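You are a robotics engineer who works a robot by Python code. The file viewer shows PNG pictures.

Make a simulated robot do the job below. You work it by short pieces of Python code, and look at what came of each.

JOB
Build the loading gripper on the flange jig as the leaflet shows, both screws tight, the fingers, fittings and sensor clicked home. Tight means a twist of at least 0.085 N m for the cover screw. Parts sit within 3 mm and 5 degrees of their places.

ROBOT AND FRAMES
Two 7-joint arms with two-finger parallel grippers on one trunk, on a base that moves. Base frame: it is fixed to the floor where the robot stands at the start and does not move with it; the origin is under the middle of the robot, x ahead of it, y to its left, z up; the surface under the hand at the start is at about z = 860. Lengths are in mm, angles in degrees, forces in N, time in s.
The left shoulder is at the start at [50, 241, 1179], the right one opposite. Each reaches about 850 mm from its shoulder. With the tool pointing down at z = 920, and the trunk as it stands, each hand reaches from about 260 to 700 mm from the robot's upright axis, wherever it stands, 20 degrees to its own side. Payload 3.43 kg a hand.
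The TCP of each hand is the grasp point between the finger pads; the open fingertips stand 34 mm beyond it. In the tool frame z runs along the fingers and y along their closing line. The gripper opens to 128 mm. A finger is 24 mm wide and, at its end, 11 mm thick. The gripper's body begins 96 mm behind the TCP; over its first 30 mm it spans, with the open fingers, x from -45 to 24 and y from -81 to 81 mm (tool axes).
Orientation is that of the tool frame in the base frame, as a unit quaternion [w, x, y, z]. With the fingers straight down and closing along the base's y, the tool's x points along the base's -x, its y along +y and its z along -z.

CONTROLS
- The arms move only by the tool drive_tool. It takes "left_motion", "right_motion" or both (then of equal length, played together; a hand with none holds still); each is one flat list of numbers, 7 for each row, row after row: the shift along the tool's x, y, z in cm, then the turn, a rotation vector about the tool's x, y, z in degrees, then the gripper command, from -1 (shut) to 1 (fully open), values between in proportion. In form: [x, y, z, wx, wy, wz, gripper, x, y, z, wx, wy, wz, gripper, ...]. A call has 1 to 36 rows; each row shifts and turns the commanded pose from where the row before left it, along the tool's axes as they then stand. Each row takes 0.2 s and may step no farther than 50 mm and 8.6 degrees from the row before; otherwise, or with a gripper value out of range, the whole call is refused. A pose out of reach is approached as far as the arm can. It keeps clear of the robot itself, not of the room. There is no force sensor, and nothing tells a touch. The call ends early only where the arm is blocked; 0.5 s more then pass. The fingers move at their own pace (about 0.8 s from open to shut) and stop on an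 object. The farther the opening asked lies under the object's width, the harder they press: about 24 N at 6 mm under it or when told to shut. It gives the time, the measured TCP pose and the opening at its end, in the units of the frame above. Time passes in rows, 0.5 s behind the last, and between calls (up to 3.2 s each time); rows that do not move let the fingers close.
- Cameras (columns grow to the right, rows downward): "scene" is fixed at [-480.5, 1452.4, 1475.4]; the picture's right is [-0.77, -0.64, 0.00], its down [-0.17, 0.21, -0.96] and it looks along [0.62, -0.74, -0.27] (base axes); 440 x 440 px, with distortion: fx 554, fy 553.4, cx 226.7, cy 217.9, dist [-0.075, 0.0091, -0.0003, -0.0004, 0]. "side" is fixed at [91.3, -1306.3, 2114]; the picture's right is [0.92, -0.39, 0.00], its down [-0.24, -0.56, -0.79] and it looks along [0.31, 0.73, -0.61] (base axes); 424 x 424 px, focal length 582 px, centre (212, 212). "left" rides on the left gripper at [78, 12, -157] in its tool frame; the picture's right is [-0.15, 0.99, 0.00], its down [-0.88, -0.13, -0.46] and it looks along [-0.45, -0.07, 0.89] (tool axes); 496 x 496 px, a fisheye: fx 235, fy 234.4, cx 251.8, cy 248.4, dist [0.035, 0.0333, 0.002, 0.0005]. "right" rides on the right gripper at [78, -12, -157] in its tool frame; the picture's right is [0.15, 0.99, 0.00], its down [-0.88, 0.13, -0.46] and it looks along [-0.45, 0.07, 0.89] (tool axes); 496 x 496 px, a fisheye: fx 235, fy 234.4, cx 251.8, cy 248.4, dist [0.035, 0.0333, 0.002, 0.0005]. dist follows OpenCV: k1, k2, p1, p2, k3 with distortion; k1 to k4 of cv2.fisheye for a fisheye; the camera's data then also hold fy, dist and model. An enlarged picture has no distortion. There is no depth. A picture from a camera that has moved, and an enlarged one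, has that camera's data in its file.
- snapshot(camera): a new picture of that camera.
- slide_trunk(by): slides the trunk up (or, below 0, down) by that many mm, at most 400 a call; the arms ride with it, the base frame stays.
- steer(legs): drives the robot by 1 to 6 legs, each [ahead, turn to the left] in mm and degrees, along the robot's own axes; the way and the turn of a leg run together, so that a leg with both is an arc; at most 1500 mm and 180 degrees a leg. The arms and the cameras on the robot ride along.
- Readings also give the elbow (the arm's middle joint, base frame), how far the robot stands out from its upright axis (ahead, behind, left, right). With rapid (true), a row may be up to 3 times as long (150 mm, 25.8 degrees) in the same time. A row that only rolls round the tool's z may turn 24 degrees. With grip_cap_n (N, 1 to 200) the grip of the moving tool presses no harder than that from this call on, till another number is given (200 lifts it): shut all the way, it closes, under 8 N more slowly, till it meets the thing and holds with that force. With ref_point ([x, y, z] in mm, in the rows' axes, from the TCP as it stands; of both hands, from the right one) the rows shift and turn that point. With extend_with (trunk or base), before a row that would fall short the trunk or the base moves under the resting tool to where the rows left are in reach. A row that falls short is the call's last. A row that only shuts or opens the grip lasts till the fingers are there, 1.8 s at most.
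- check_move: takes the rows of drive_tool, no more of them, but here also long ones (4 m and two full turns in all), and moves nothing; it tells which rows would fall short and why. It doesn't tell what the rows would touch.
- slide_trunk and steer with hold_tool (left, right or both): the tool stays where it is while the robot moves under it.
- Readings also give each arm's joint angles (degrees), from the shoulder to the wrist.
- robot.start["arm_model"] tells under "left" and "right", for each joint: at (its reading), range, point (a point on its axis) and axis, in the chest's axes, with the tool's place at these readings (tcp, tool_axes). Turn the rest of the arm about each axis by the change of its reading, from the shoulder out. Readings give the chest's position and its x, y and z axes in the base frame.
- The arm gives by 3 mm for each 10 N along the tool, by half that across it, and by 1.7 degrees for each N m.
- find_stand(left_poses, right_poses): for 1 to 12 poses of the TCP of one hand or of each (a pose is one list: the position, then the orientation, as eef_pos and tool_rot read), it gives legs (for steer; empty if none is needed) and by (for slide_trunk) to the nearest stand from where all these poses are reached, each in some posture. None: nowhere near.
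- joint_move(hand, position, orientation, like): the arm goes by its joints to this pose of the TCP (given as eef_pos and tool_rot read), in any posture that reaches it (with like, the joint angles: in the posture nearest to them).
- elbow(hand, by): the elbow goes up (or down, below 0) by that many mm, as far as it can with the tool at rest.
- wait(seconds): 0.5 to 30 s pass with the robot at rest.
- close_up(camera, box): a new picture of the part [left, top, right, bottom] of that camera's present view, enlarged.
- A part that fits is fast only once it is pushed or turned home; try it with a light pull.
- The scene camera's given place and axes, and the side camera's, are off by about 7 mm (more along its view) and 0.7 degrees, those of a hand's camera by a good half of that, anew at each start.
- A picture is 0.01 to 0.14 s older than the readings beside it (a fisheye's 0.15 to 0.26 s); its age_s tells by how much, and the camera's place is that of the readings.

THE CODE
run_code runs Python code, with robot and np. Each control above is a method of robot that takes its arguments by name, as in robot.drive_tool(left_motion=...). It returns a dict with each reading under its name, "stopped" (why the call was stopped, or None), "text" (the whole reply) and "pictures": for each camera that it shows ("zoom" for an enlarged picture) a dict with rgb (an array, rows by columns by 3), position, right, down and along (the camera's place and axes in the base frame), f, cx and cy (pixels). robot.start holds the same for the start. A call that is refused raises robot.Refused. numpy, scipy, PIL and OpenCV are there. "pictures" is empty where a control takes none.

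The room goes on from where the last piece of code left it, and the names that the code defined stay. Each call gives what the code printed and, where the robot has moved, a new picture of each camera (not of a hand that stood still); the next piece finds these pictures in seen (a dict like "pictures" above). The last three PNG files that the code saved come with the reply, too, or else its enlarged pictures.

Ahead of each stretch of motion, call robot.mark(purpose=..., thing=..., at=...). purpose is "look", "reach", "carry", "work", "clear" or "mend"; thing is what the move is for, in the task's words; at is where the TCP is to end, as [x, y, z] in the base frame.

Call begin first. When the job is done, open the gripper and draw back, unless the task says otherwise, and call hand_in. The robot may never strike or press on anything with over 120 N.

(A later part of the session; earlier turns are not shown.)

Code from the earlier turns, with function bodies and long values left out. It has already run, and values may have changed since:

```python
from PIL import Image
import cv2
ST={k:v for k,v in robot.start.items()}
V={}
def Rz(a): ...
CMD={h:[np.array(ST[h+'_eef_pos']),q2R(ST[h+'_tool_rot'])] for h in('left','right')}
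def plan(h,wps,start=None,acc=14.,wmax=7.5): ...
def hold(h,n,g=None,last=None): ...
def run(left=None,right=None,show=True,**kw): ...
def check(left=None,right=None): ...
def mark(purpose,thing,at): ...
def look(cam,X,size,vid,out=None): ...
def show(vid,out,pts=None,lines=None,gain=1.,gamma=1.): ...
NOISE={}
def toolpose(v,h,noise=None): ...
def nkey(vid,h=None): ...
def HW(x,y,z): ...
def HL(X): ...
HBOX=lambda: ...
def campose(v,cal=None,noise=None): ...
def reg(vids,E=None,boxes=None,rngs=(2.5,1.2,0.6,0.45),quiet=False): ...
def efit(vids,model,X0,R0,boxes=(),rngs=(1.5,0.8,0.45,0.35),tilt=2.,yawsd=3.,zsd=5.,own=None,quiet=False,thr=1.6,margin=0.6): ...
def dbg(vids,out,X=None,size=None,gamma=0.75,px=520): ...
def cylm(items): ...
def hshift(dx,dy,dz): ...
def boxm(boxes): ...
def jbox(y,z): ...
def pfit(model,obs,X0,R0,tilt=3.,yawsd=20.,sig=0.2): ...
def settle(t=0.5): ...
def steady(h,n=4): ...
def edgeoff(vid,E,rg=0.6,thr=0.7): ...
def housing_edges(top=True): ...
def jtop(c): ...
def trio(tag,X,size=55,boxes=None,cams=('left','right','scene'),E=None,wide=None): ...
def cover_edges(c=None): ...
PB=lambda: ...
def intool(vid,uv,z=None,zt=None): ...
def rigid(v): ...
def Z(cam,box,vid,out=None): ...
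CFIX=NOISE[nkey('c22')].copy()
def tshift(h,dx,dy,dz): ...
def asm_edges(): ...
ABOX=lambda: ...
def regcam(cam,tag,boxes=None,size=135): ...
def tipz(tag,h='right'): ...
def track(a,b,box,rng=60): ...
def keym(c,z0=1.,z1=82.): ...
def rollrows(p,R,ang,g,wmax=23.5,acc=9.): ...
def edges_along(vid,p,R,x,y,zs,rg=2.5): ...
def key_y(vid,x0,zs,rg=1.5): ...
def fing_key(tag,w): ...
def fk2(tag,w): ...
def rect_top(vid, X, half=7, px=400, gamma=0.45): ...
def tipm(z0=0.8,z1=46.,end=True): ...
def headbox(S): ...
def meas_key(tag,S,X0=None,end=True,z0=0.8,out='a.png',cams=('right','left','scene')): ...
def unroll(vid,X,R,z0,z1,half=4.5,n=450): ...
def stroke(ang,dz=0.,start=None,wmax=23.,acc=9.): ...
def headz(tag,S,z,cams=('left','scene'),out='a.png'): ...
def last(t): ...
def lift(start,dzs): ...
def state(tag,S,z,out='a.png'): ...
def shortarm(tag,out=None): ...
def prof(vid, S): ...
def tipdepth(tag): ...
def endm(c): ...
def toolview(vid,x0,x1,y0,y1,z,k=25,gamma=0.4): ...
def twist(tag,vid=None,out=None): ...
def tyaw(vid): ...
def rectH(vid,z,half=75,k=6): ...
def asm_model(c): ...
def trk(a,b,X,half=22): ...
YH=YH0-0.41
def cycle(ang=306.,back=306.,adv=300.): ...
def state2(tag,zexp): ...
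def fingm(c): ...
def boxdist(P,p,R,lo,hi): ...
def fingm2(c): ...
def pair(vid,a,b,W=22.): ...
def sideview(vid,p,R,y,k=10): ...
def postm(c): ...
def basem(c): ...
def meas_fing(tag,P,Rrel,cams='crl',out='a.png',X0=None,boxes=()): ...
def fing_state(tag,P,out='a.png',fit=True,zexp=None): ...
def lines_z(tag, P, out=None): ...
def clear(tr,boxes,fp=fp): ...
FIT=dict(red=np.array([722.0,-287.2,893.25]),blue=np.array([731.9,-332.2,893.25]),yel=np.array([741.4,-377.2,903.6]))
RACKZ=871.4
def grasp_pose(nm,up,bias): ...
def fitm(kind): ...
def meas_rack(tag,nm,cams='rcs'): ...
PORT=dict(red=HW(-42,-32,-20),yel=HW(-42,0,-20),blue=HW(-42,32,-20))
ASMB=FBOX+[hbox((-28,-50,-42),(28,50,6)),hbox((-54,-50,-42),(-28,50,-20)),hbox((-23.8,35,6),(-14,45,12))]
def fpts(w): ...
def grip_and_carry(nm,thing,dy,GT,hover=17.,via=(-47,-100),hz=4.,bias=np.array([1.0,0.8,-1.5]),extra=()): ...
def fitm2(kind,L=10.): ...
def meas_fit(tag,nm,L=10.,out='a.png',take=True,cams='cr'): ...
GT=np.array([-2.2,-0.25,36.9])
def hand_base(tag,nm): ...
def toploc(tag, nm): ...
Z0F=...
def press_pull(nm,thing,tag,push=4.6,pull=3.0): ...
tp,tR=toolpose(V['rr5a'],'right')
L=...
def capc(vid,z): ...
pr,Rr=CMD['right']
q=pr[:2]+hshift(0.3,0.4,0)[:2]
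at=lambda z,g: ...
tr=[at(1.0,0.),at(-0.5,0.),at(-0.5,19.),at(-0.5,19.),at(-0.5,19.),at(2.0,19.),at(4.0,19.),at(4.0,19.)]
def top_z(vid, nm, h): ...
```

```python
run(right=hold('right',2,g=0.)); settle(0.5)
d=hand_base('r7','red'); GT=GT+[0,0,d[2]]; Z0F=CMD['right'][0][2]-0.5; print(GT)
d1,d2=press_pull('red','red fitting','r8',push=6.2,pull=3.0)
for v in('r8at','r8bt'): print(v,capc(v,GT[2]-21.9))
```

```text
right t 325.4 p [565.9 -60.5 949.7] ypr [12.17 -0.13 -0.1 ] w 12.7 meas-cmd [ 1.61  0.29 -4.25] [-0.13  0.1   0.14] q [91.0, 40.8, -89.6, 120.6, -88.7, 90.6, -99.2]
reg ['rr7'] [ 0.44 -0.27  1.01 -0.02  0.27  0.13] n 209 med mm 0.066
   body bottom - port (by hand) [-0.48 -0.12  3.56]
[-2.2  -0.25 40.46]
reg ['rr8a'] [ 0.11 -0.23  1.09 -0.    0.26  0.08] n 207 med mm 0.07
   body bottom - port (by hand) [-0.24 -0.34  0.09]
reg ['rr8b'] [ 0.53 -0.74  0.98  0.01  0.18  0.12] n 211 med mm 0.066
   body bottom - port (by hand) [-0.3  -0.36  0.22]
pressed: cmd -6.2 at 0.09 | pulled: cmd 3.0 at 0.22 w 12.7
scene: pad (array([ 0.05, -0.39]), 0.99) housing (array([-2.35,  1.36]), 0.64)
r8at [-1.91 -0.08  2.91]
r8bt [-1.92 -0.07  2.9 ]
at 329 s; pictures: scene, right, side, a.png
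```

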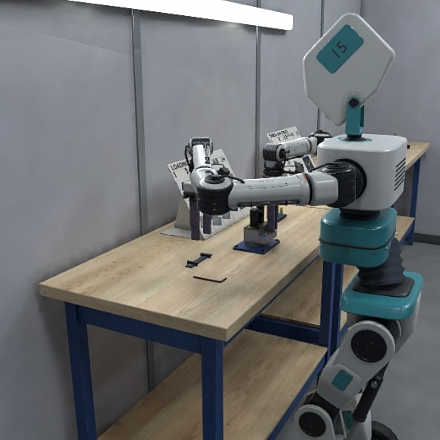

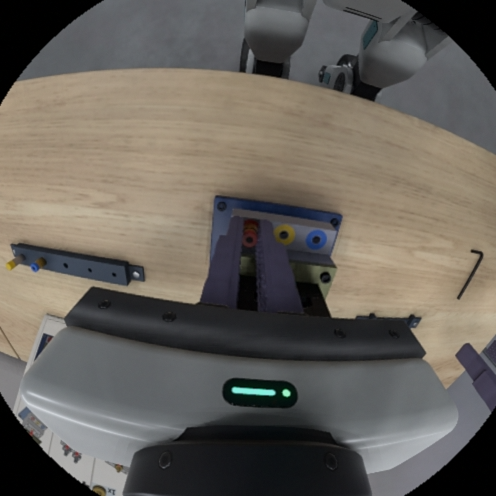

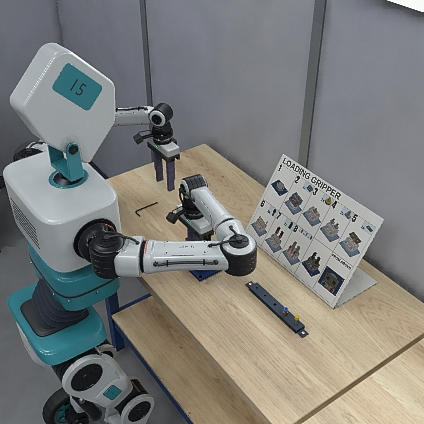

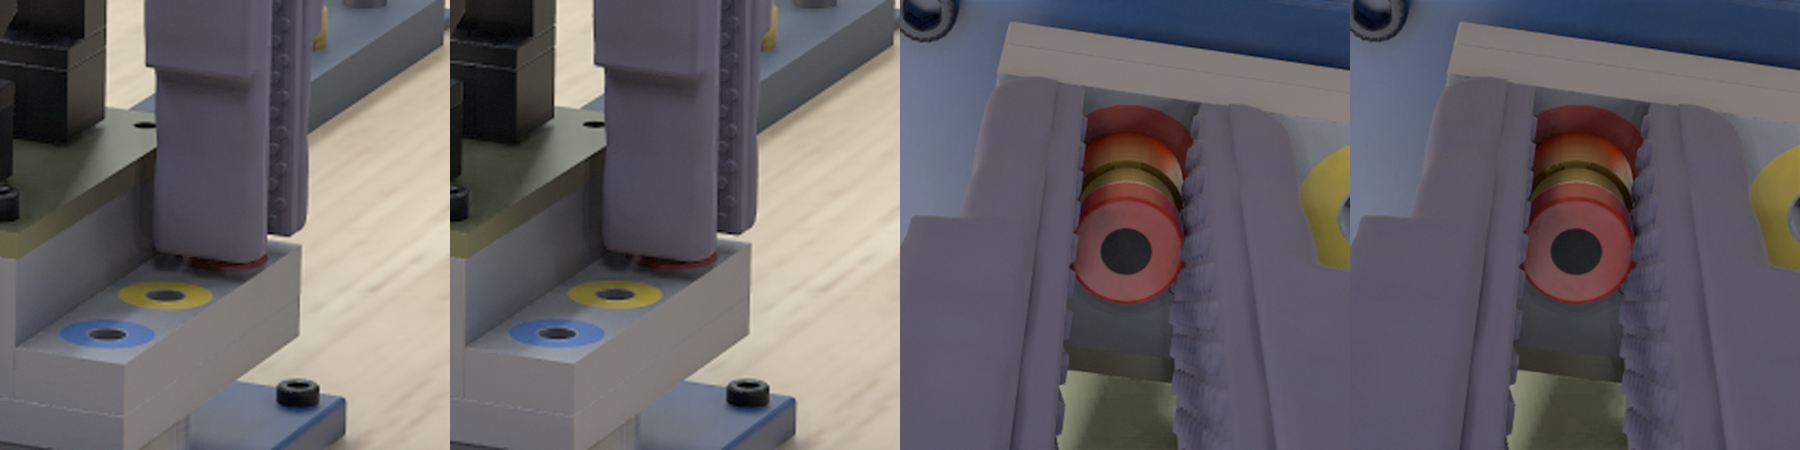

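```python
def goto_rack(nm,thing,up,extra=()):
    pr,Rr=CMD['right']; p1=np.r_[pr[:2],Z0F+0.5]
    pG=grasp_pose(nm,up,np.array([1.4,1.0,-2.3]))
    h=27. if nm=='yel' else 37.
    e1=p1+[0,0,h]; e2=HW(-50,-105,0); e2[2]=e1[2]
    t2=plan('right',[dict(p=e1,v=22,r=5),dict(p=e2,v=42,r=30),dict(p=np.r_[pG[:2],FIT[nm][2]+34+22],v=44,r=20),dict(p=pG,v=18)],start=(p1,Rr))
    tr=[(p1,Rr,0.)]+[(p1,Rr,19.)]*3+[(p,R,19. if i<6 else 26.) for i,(p,R,g) in enumerate(t2)]
    print(clear(tr,ASMB+list(extra),np.vstack([fpts(19)+[0,0,2]])),[round(p[2]-36) for p,R,g in tr])
    r=check(right=tr)
    if 'every row' not in r['text']: return None
    mark('reach',thing,pG); run(right=tr); steady('right')
    tag='k'+nm; NOISE[('scene',ST['time_s'])]=CFIX.copy(); vs=[]
    for k,cam in(('r','right'),('c','scene'),('s','side')): look(cam,FIT[nm]+[0,0,-10],55,tag+k); vs.append(tag+k)
    Xr,_=efit([tag+'r'],fitm('yel' if nm=='yel' else 'red'),np.r_[FIT[nm][:2],RACKZ],Rz(YH),rngs=(3,1.5,0.8,0.45),tilt=0.1,yawsd=0.01,zsd=0.3)
    tp,tR=toolpose(V[tag+'r'],'right'); g=(Xr-tp)@tR; print('in tool',g)
    dbg(vs,'a.png',gamma=0.7); return g
REDB=(PORT['red'],Rz(YH),np.array([-7,-7,0]),np.array([7,7,22.]))
PLACED=[(PORT['red'],Rz(YH),np.array([-6,-6,0]),np.array([6,6,22.]))]
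g=goto_rack('yel','yellow sensor',9.,[REDB])
```

```text
[2, 2, 2, 2, 2, 10, 11, 41, 81, 121, 159, 199, 239, 276, 296, 301, 301, 301] [918, 918, 918, 918, 929, 945, 945, 944, 941, 938, 935, 932, 929, 926, 920, 907, 890, 881]
18 rows: every row is in reach
right t 333.1 p [ 739.1 -377.8  912.7] ypr [12.29 -0.11  0.01] w 25.6 meas-cmd [ 2.03  1.03 -4.  ] [-0.01  0.11  0.26] q [85.3, 70.8, -88.8, 82.6, -91.1, 86.7, -167.3]
steady after 1 [ 739.  -377.8  912.9  174.6  -10.9 1176.5 -348.    53. ]
efit [ 741.59 -376.51  871.46] H frame [  61.53 -377.12  -59.12] dyaw,pitch,roll [ 0.   -0.04 -0.04] sd [0.19 0.07 0.32 0.11 0.16 0.01] n [75] med 0.098
in tool [-2.62  0.95 41.68]
at 334 s; pictures: scene, right, side, a.png
```

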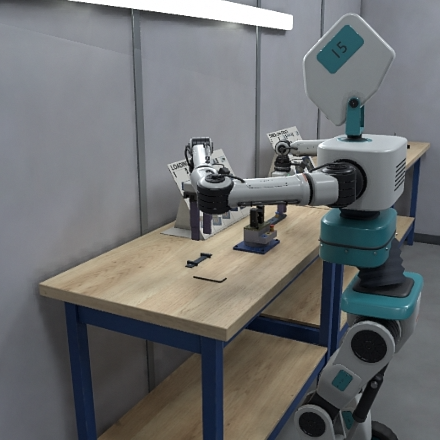

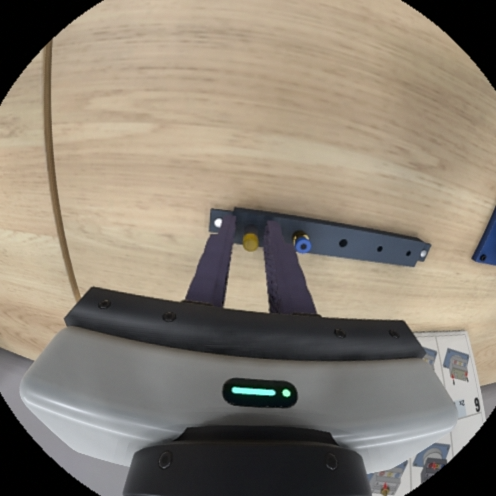

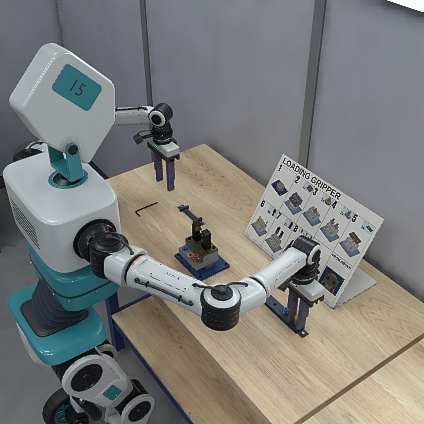

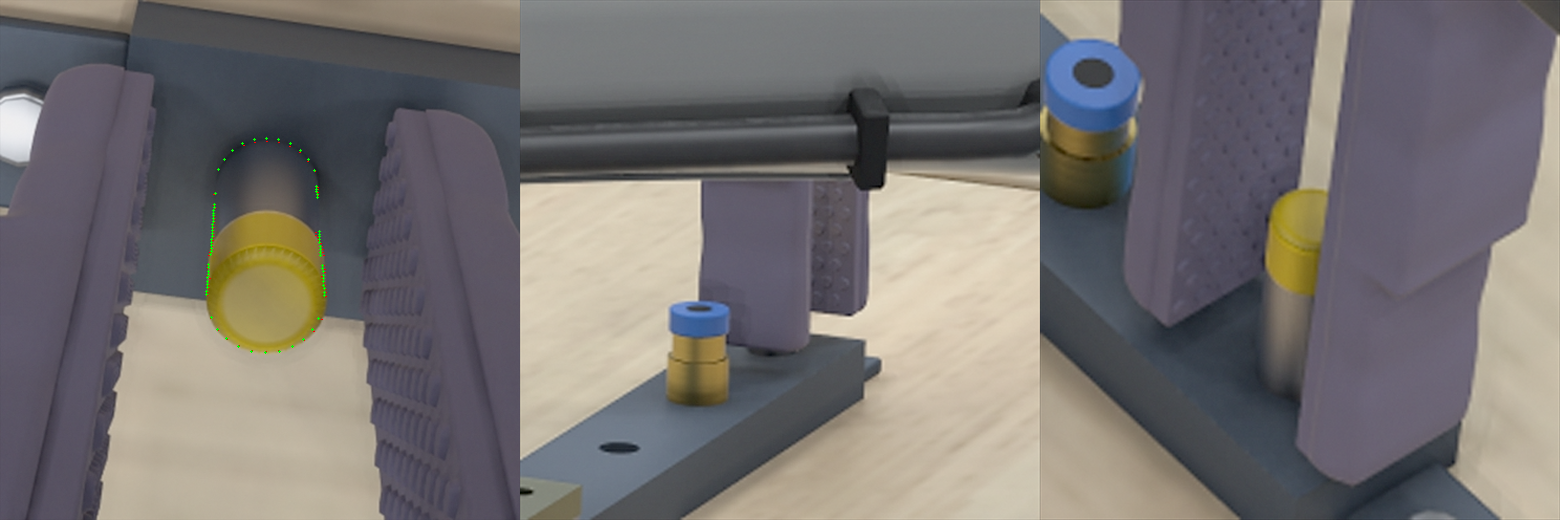

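```python
GT=np.array([-2.4,-0.1,41.7])
BLUEB=(np.r_[FIT['blue'][:2],RACKZ],Rz(YH),np.array([-7,-7,0]),np.array([7,7,22.]))
if grip_and_carry('yel','yellow sensor',0.9,GT,hover=18.,via=(-47,-85),hz=24.,bias=np.array([1.0,0.4,-1.2]),extra=[REDB,BLUEB]):
    X,R,d=meas_fit('s2','yel',10.)
    show('s2c','b.png',gamma=0.8)
```

```text
right t 334.7 p [ 739.6 -377.3  913.5] ypr [12.29 -0.01 -0.11] w 11.3 meas-cmd [ 2.72  0.65 -3.2 ] [-0.11 -0.01  0.26] q [85.3, 71.0, -88.8, 83.0, -91.2, 86.7, -167.1]
[22, 23, 30, 27, 23, 50, 80, 116, 112, 76, 44, 27, 10, 14, 15, 10, 5] 129.6
17 rows: every row is in reach
right t 338.6 p [559.5 -29.4 969.3] ypr [12.29 -0.    0.  ] w 11.3 meas-cmd [ 1.13  0.66 -2.18] [0.   0.   0.26] q [93.0, 34.6, -88.4, 117.7, -86.3, 91.8, -96.0]
steady after 1 [ 559.4  -29.6  969.3  174.   -11.3 1179.2 -348.    53. ]
reg ['rs2'] [ 0.71  0.19  0.25 -0.36  0.12  0.09] n 246 med mm 0.054
efit [562.75 -29.07 927.07] H frame [-40.98  -0.03  -3.51] dyaw,pitch,roll [ 0.36  0.5  -0.43] sd [0.07 0.07 0.12 0.36 0.29 0.01] n [35, 21] med 0.089
by hand [ 0.56 -0.09 16.84] tip-port [ 0.94 -0.11  6.49] tilt(H) [0.5  0.43] in tool [-2.87 -0.04 42.05]
at 339 s; pictures: scene, right, side, a.png, b.png
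```

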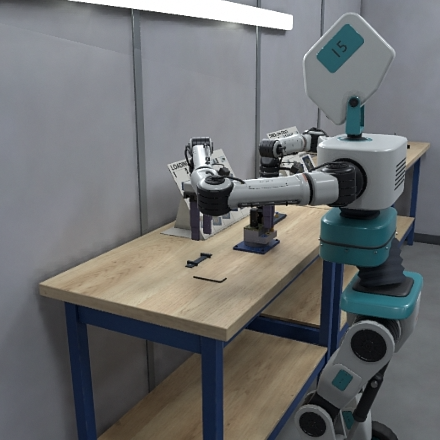

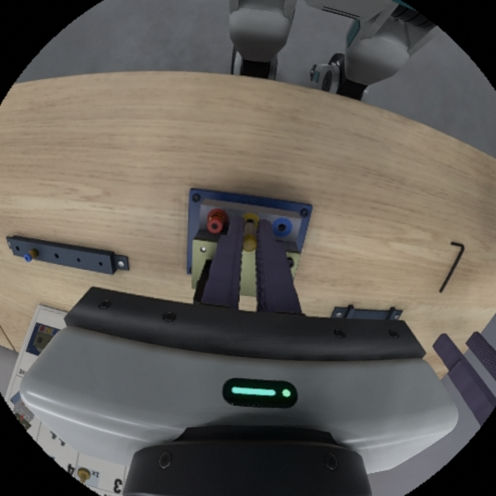

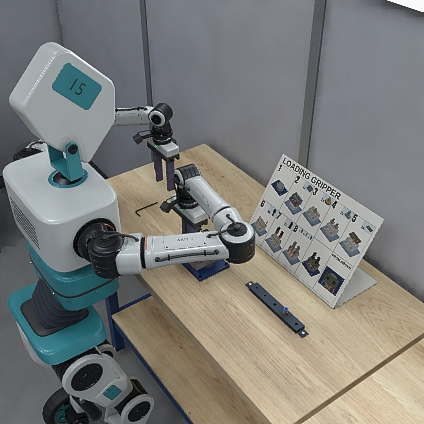

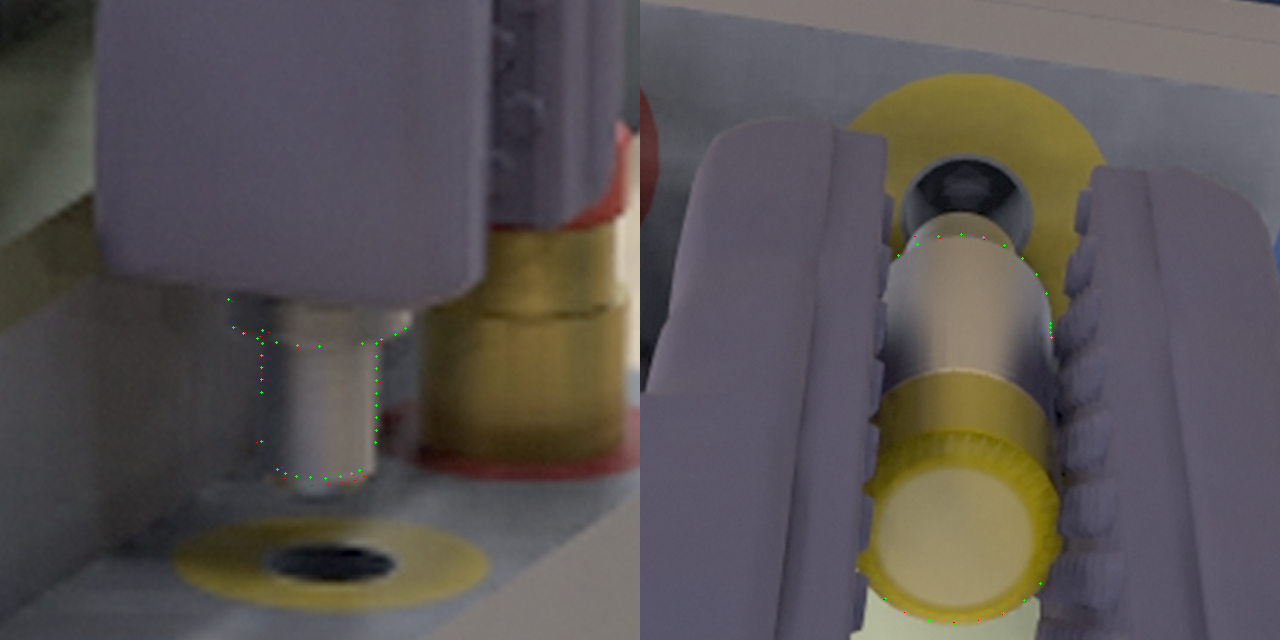

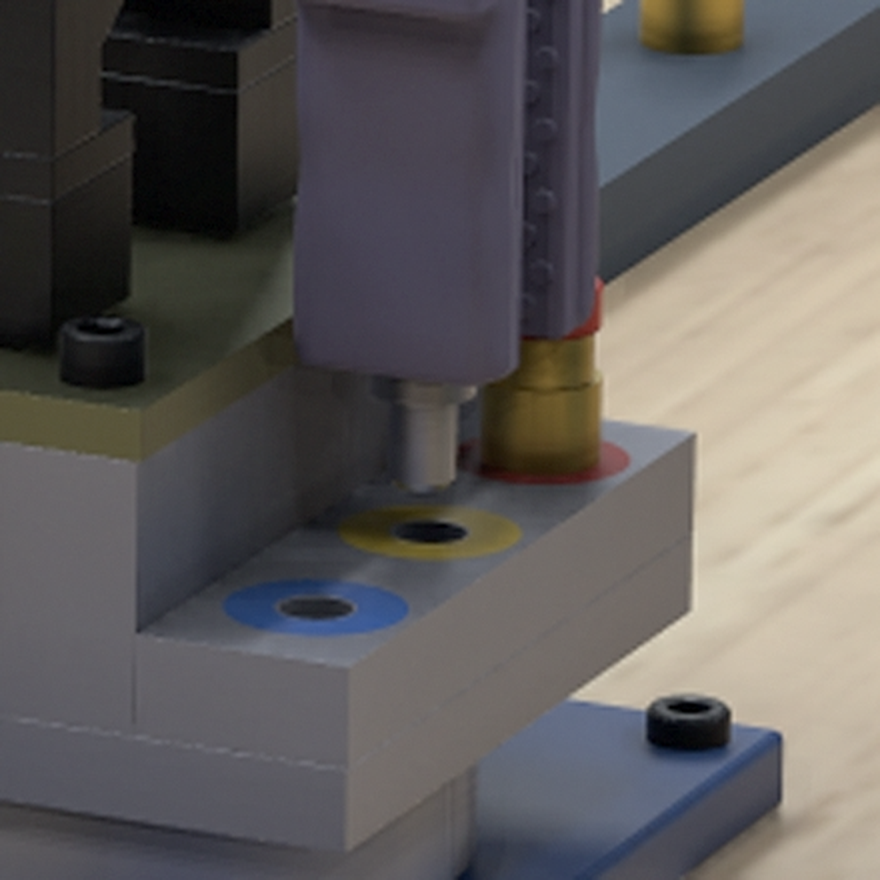

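```python
GT=np.array([-2.85,-0.05,42.05])
def insert(nm,thing,tag,d,gap,zb):
    pr,Rr=CMD['right']; pa=pr-hshift(d[0],d[1],0); D=gap+4
    tr=[(pa+[0,0,-x*D],Rr,0.) for x in(0.13,0.38,0.66,0.9,1.)]
    mark('work',thing,tr[-1][0]); run(right=tr,show=False); settle(0.5)
    e=hand_base(tag,nm); print('expected',zb-D)
    return e, e[2]<zb-D+1.2
def seat_pull(nm,thing,tag,e,push=6.2,pull=3.0):
    global Z0F
    pr,Rr=CMD['right']; Z0F=pr[2]-e[2]; q=(pr-hshift(0.5*e[0],0.5*e[1],0))[:2]
    tr=[(np.r_[q,Z0F+z],Rr,0.) for z in(e[2]-2,e[2]/2-1,0.,-2.5,-4.8,-push)]
    mark('work',thing,tr[-1][0]); run(right=tr,show=False); settle(0.5); d1=hand_base(tag+'a',nm); toploc(tag+'a',nm); look('scene',PORT[nm]+[0,0,6],50,tag+'ac')
    tr=[(np.r_[q,Z0F+x],Rr,0.) for x in(-push+3,0.3,pull-0.7,pull)]
    mark('work',thing,tr[-1][0]); run(right=tr,show=False); settle(0.5); d2=hand_base(tag+'b',nm); toploc(tag+'b',nm); look('scene',PORT[nm]+[0,0,6],50,tag+'bc')
    print('pressed: cmd',-push,'at',d1[2].round(2),'| pulled: cmd',pull,'at',d2[2].round(2),'w',ST['right_grip_width'])
    Image.fromarray(np.hstack([cv2.resize(((V[v]['rgb']/255.)**0.7*255).astype(np.uint8),(450,450),interpolation=cv2.INTER_CUBIC) for v in(tag+'ac',tag+'bc',tag+'at',tag+'bt')])).save('a.png')
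    return d1,d2
e,ok=insert('yel','yellow sensor','s3',np.array([0.9,-0.1]),5.4,16.5)
if ok: d1,d2=seat_pull('yel','yellow sensor','s4',e)
```

```text
reg ['rs3'] [ 0.05  0.09  1.04 -0.31  0.16  0.12] n 240 med mm 0.058
   body bottom - port (by hand) [-0.2   0.11  7.53]
expected 7.1
reg ['rs4a'] [ 0.8  -0.06  1.33 -0.16  0.33  0.08] n 218 med mm 0.057
   body bottom - port (by hand) [-0.2   0.09  0.06]
reg ['rs4b'] [-0.01 -0.01  0.41 -0.09  0.01  0.01] n 219 med mm 0.065
   body bottom - port (by hand) [-0.16  0.03 -0.07]
pressed: cmd -6.2 at 0.06 | pulled: cmd 3.0 at -0.07 w 11.3
at 344 s; pictures: scene, right, side, a.png
```

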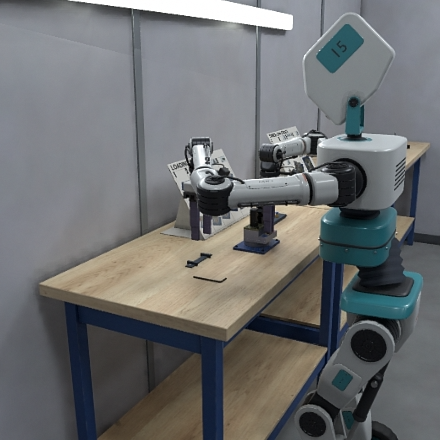

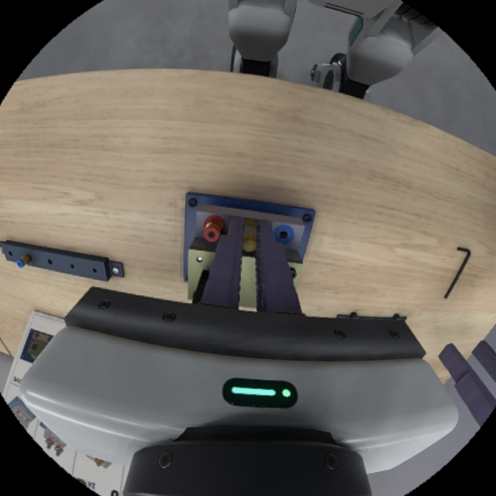

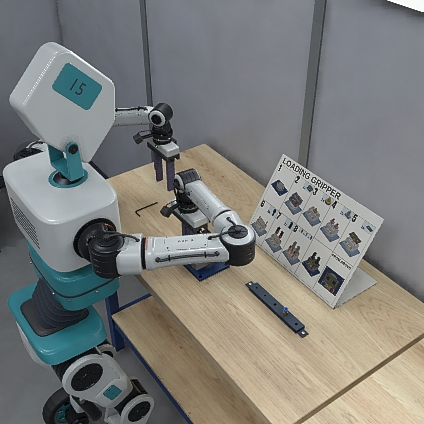

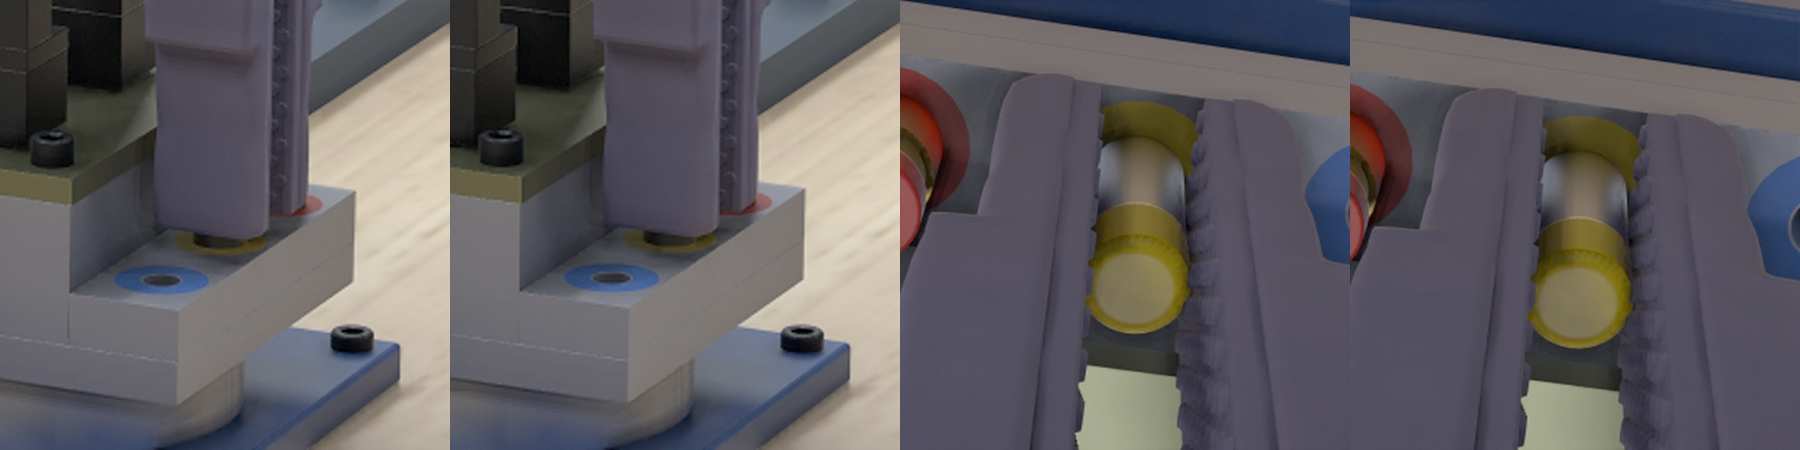

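```python
YELB=(PORT['yel'],Rz(YH),np.array([-6.2,-6.2,0]),np.array([6.2,6.2,32.]))
PLACED.append((PORT['yel'],Rz(YH),np.array([-5.3,-5.3,0]),np.array([5.3,5.3,32.])))
g=goto_rack('blue','blue fitting',7.8,[REDB,YELB])
```

```text
[3, 3, 3, 3, 3, 9, 13, 21, 35, 69, 107, 142, 179, 216, 244, 254, 255, 255] [919, 919, 919, 919, 930, 951, 956, 956, 955, 950, 942, 935, 928, 921, 915, 905, 888, 879]
18 rows: every row is in reach
right t 348.6 p [ 730.1 -333.8  912.5] ypr [12.4   0.2  -0.25] w 26.4 meas-cmd [ 2.53  0.03 -3.  ] [-0.2  -0.25  0.37] q [82.0, 69.0, -86.0, 89.1, -93.0, 86.4, -159.1]
steady after 2 [ 730.2 -333.9  912.9  174.   -10.8 1185.3 -357.    44. ]
efit [ 733.43 -331.87  869.1 ] H frame [  62.85 -331.76  -61.49] dyaw,pitch,roll [ 0.   -0.03 -0.03] sd [0.34 0.12 0.83 0.11 0.13 0.01] n [73] med 0.096
in tool [-3.97  1.19 44.36]
at 350 s; pictures: scene, right, side, a.png
```

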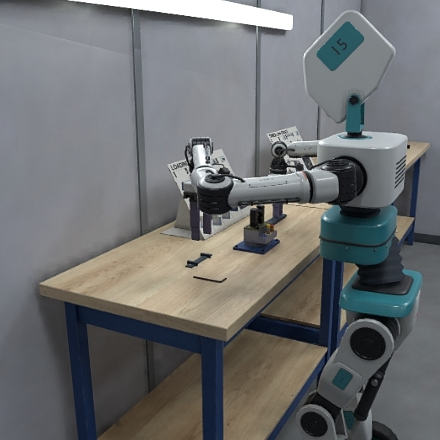

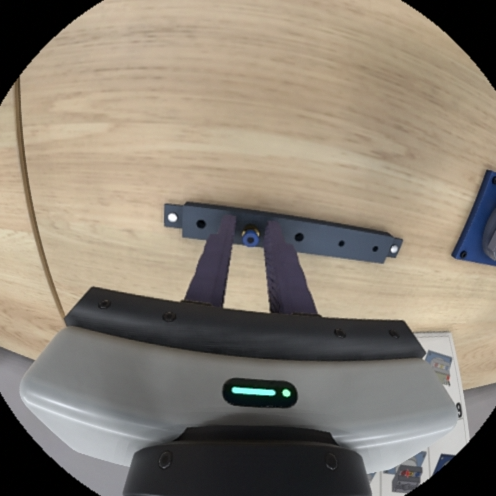

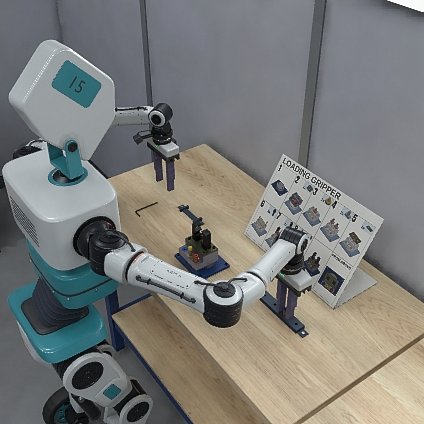

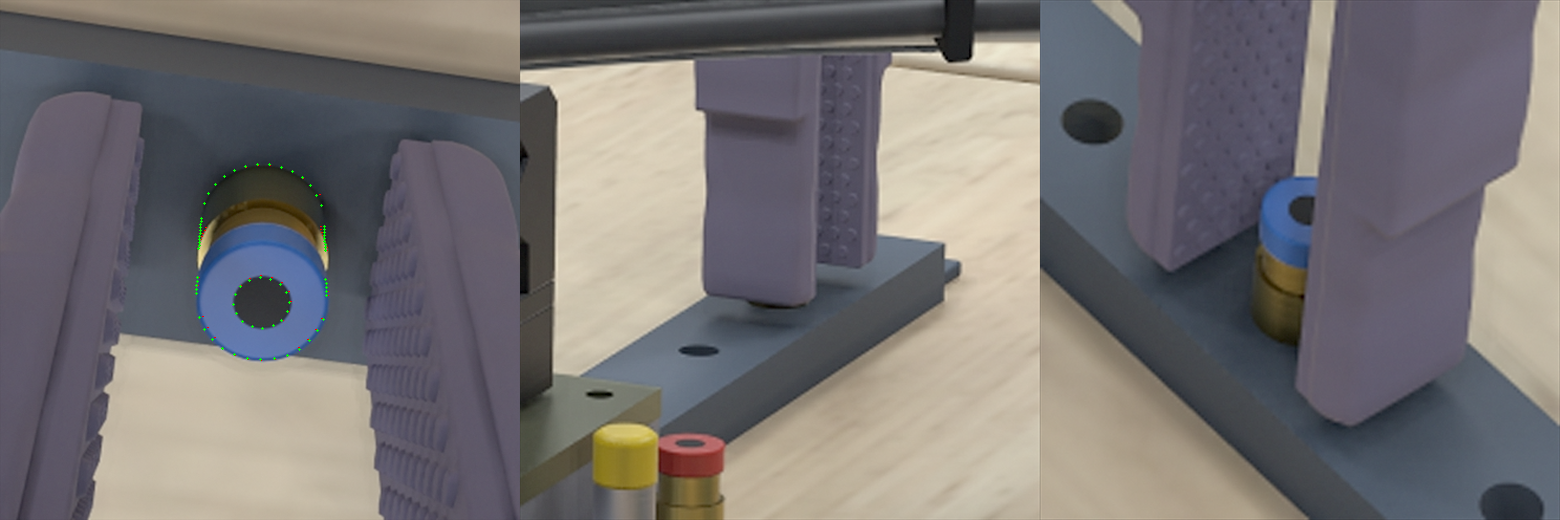

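```python
GT=np.array([-3.0,-0.1,42.0])
if grip_and_carry('blue','blue fitting',1.1,GT,hover=17.,via=(-47,-70),hz=34.,bias=np.array([1.4,0.4,-1.2]),extra=[REDB,YELB]):
    X,R,d=meas_fit('b2','blue',10.)
    show('b2c','b.png',gamma=0.8)
```

```text
right t 350.6 p [ 729.6 -332.8  913.4] ypr [12.4   0.2  -0.25] w 12.9 meas-cmd [ 2.26 -0.05 -2.1 ] [-0.2  -0.25  0.37] q [82.0, 69.0, -86.0, 89.3, -93.0, 86.4, -158.9]
[257, 257, 258, 238, 202, 167, 132, 96, 62, 33, 24, 18, 8, 20, 16, 9, 6] 129.1
17 rows: every row is in reach
right t 354.4 p [553.3   2.6 968.5] ypr [12.29  0.1  -0.13] w 12.9 meas-cmd [ 2.59  1.49 -2.28] [-0.1  -0.13  0.26] q [89.9, 28.1, -84.9, 114.5, -88.0, 94.7, -92.7]
steady after 1 [ 553.2    2.4  968.7  174.   -11.6 1176.8 -350.    51. ]
reg ['rb2'] [ 0.1   0.15  0.42 -0.23  0.29  0.11] n 251 med mm 0.076
efit [555.52   2.83 926.95] H frame [-41.39  32.68  -3.64] dyaw,pitch,roll [ 0.34 -0.31 -0.17] sd [0.07 0.1  0.08 0.31 0.26 0.01] n [42, 37] med 0.073
by hand [ 0.37  0.62 15.83] tip-port [0.66 0.65 6.36] tilt(H) [-0.31  0.17] in tool [-3.23 -0.04 41.47]
at 355 s; pictures: scene, right, side, a.png, b.png
```

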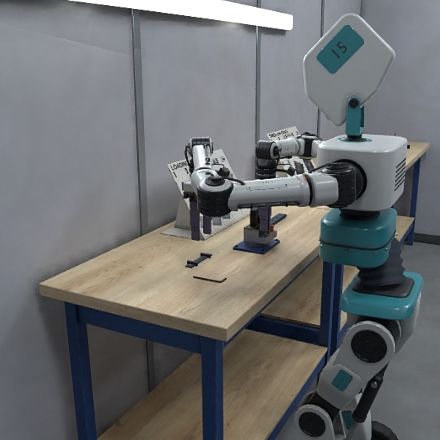

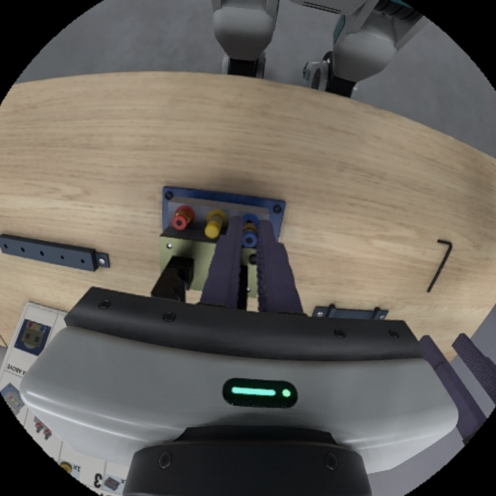

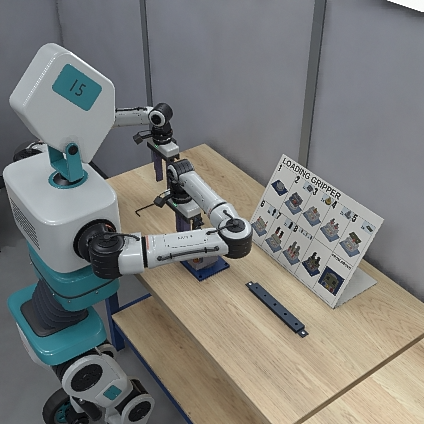

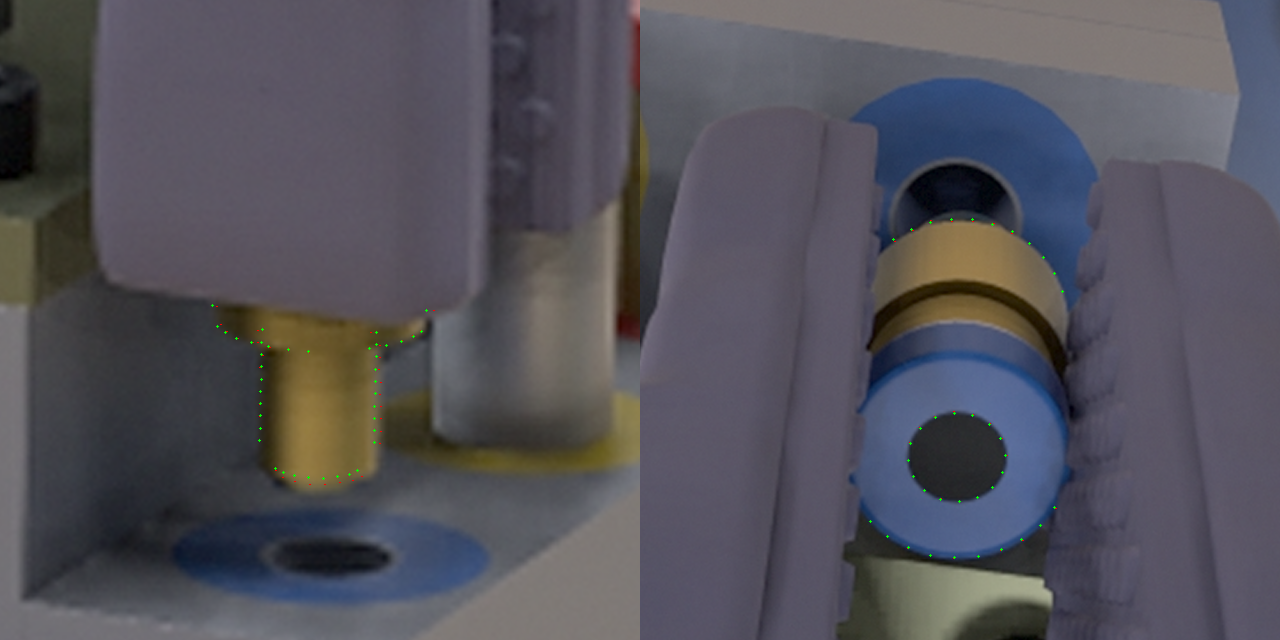

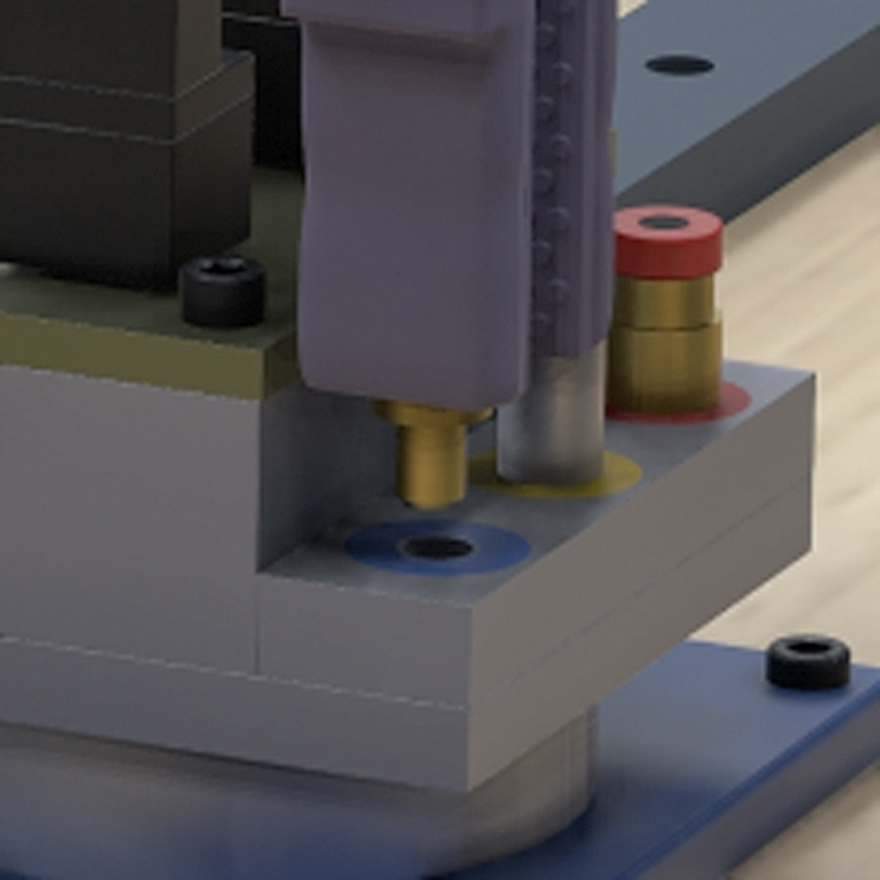

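```python
GT=np.array([-3.2,-0.05,41.5])
e,ok=insert('blue','blue fitting','b3',np.array([0.55,0.6]),5.4,16.35)
if ok: d1,d2=seat_pull('blue','blue fitting','b4',e)
```

```text
reg ['rb3'] [ 0.1   0.62  0.61 -0.17  0.24  0.07] n 236 med mm 0.074
   body bottom - port (by hand) [-0.14 -0.25  7.12]
expected 6.950000000000001
reg ['rb4a'] [ 0.25  0.72  1.16 -0.06  0.26  0.11] n 223 med mm 0.078
   body bottom - port (by hand) [-0.25  0.1   0.18]
reg ['rb4b'] [-0.48  0.31  0.42 -0.03 -0.    0.02] n 222 med mm 0.077
   body bottom - port (by hand) [-0.17  0.02  0.  ]
pressed: cmd -6.2 at 0.18 | pulled: cmd 3.0 at 0.0 w 12.9
at 360 s; pictures: scene, right, side, a.png
```

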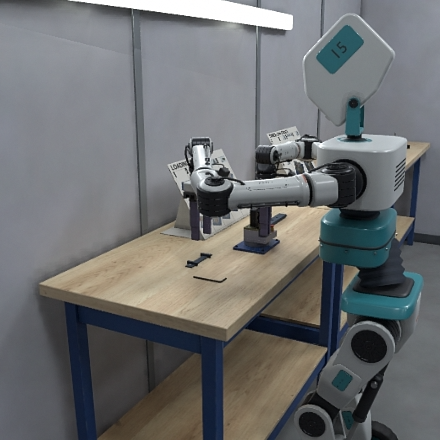

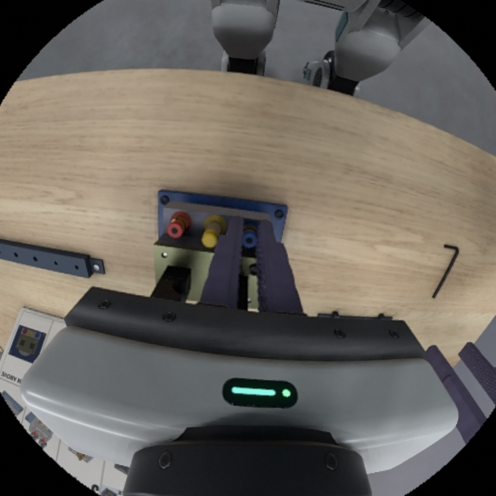

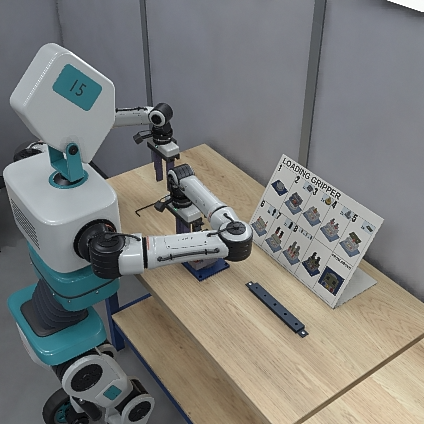

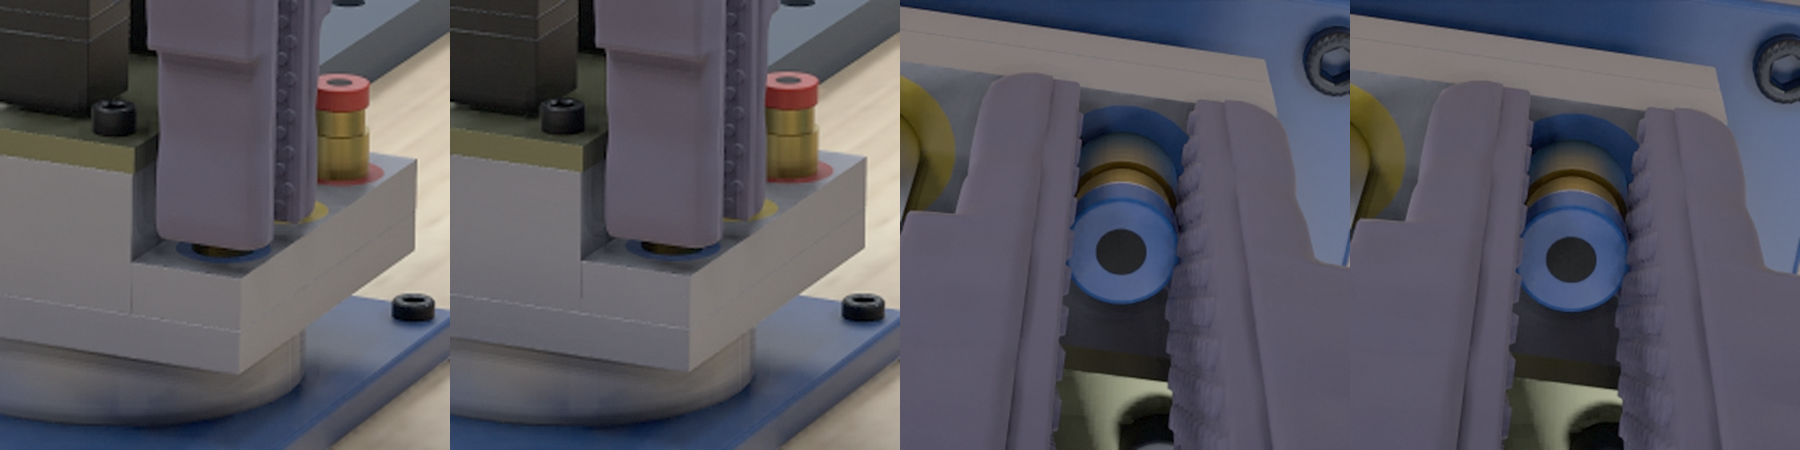

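```python
pr,Rr=CMD['right']; p1=np.r_[pr[:2],Z0F+0.3]
pe=np.array([520,-130,1070.])
t2=plan('right',[dict(p=p1+[0,0,50],v=26,r=10),dict(p=pe,v=40)],start=(p1,Rr))
tr=[(p1,Rr,0.)]+[(p1,Rr,19.)]*3+[(p,R,19. if p[2]<p1[2]+48 else 90.) for p,R,g in t2]
BLB=(PORT['blue'],Rz(YH),np.array([-7,-7,0]),np.array([7,7,22.]))
print(clear(tr,ASMB+[REDB,YELB,BLB],fpts(19)+[0,0,2]),[g for p,R,g in tr],clear(tr[7:],ASMB+[REDB,YELB,BLB],fpts(90)+[0,0,2]))
r=check(right=tr)
if 'every row' in r['text']:
    mark('clear','loading gripper',pe); run(right=tr); steady('right')
    look('scene',HW(-10,0,0),170,'fc','a.png'); look('right',HW(-10,0,5),170,'fr','b.png'); look('side',HW(-10,0,0),200,'fs','c.png')
```

```text
[2, 2, 2, 2, 2, 10, 27, 41, 56, 72, 87, 93] [0.0, 19.0, 19.0, 19.0, 19.0, 19.0, 90.0, 90.0, 90.0, 90.0, 90.0, 90.0] [41, 56, 72, 83, 88]
12 rows: every row is in reach
right t 363.3 p [ 522.7 -131.1 1067.3] ypr [12.4   0.14  0.22] w 89.6 meas-cmd [ 2.7 -1.1 -2.7] [ 0.24 -0.09  0.37] q [98.8, 52.8, -71.6, 130.4, -69.0, 105.2, -97.9]
steady after 1 [ 522.9 -130.9 1067.2  174.7  -10.9 1179.5 -350.    51. ]
at 364 s; pictures: scene, right, side, a.png, b.png, c.png
```

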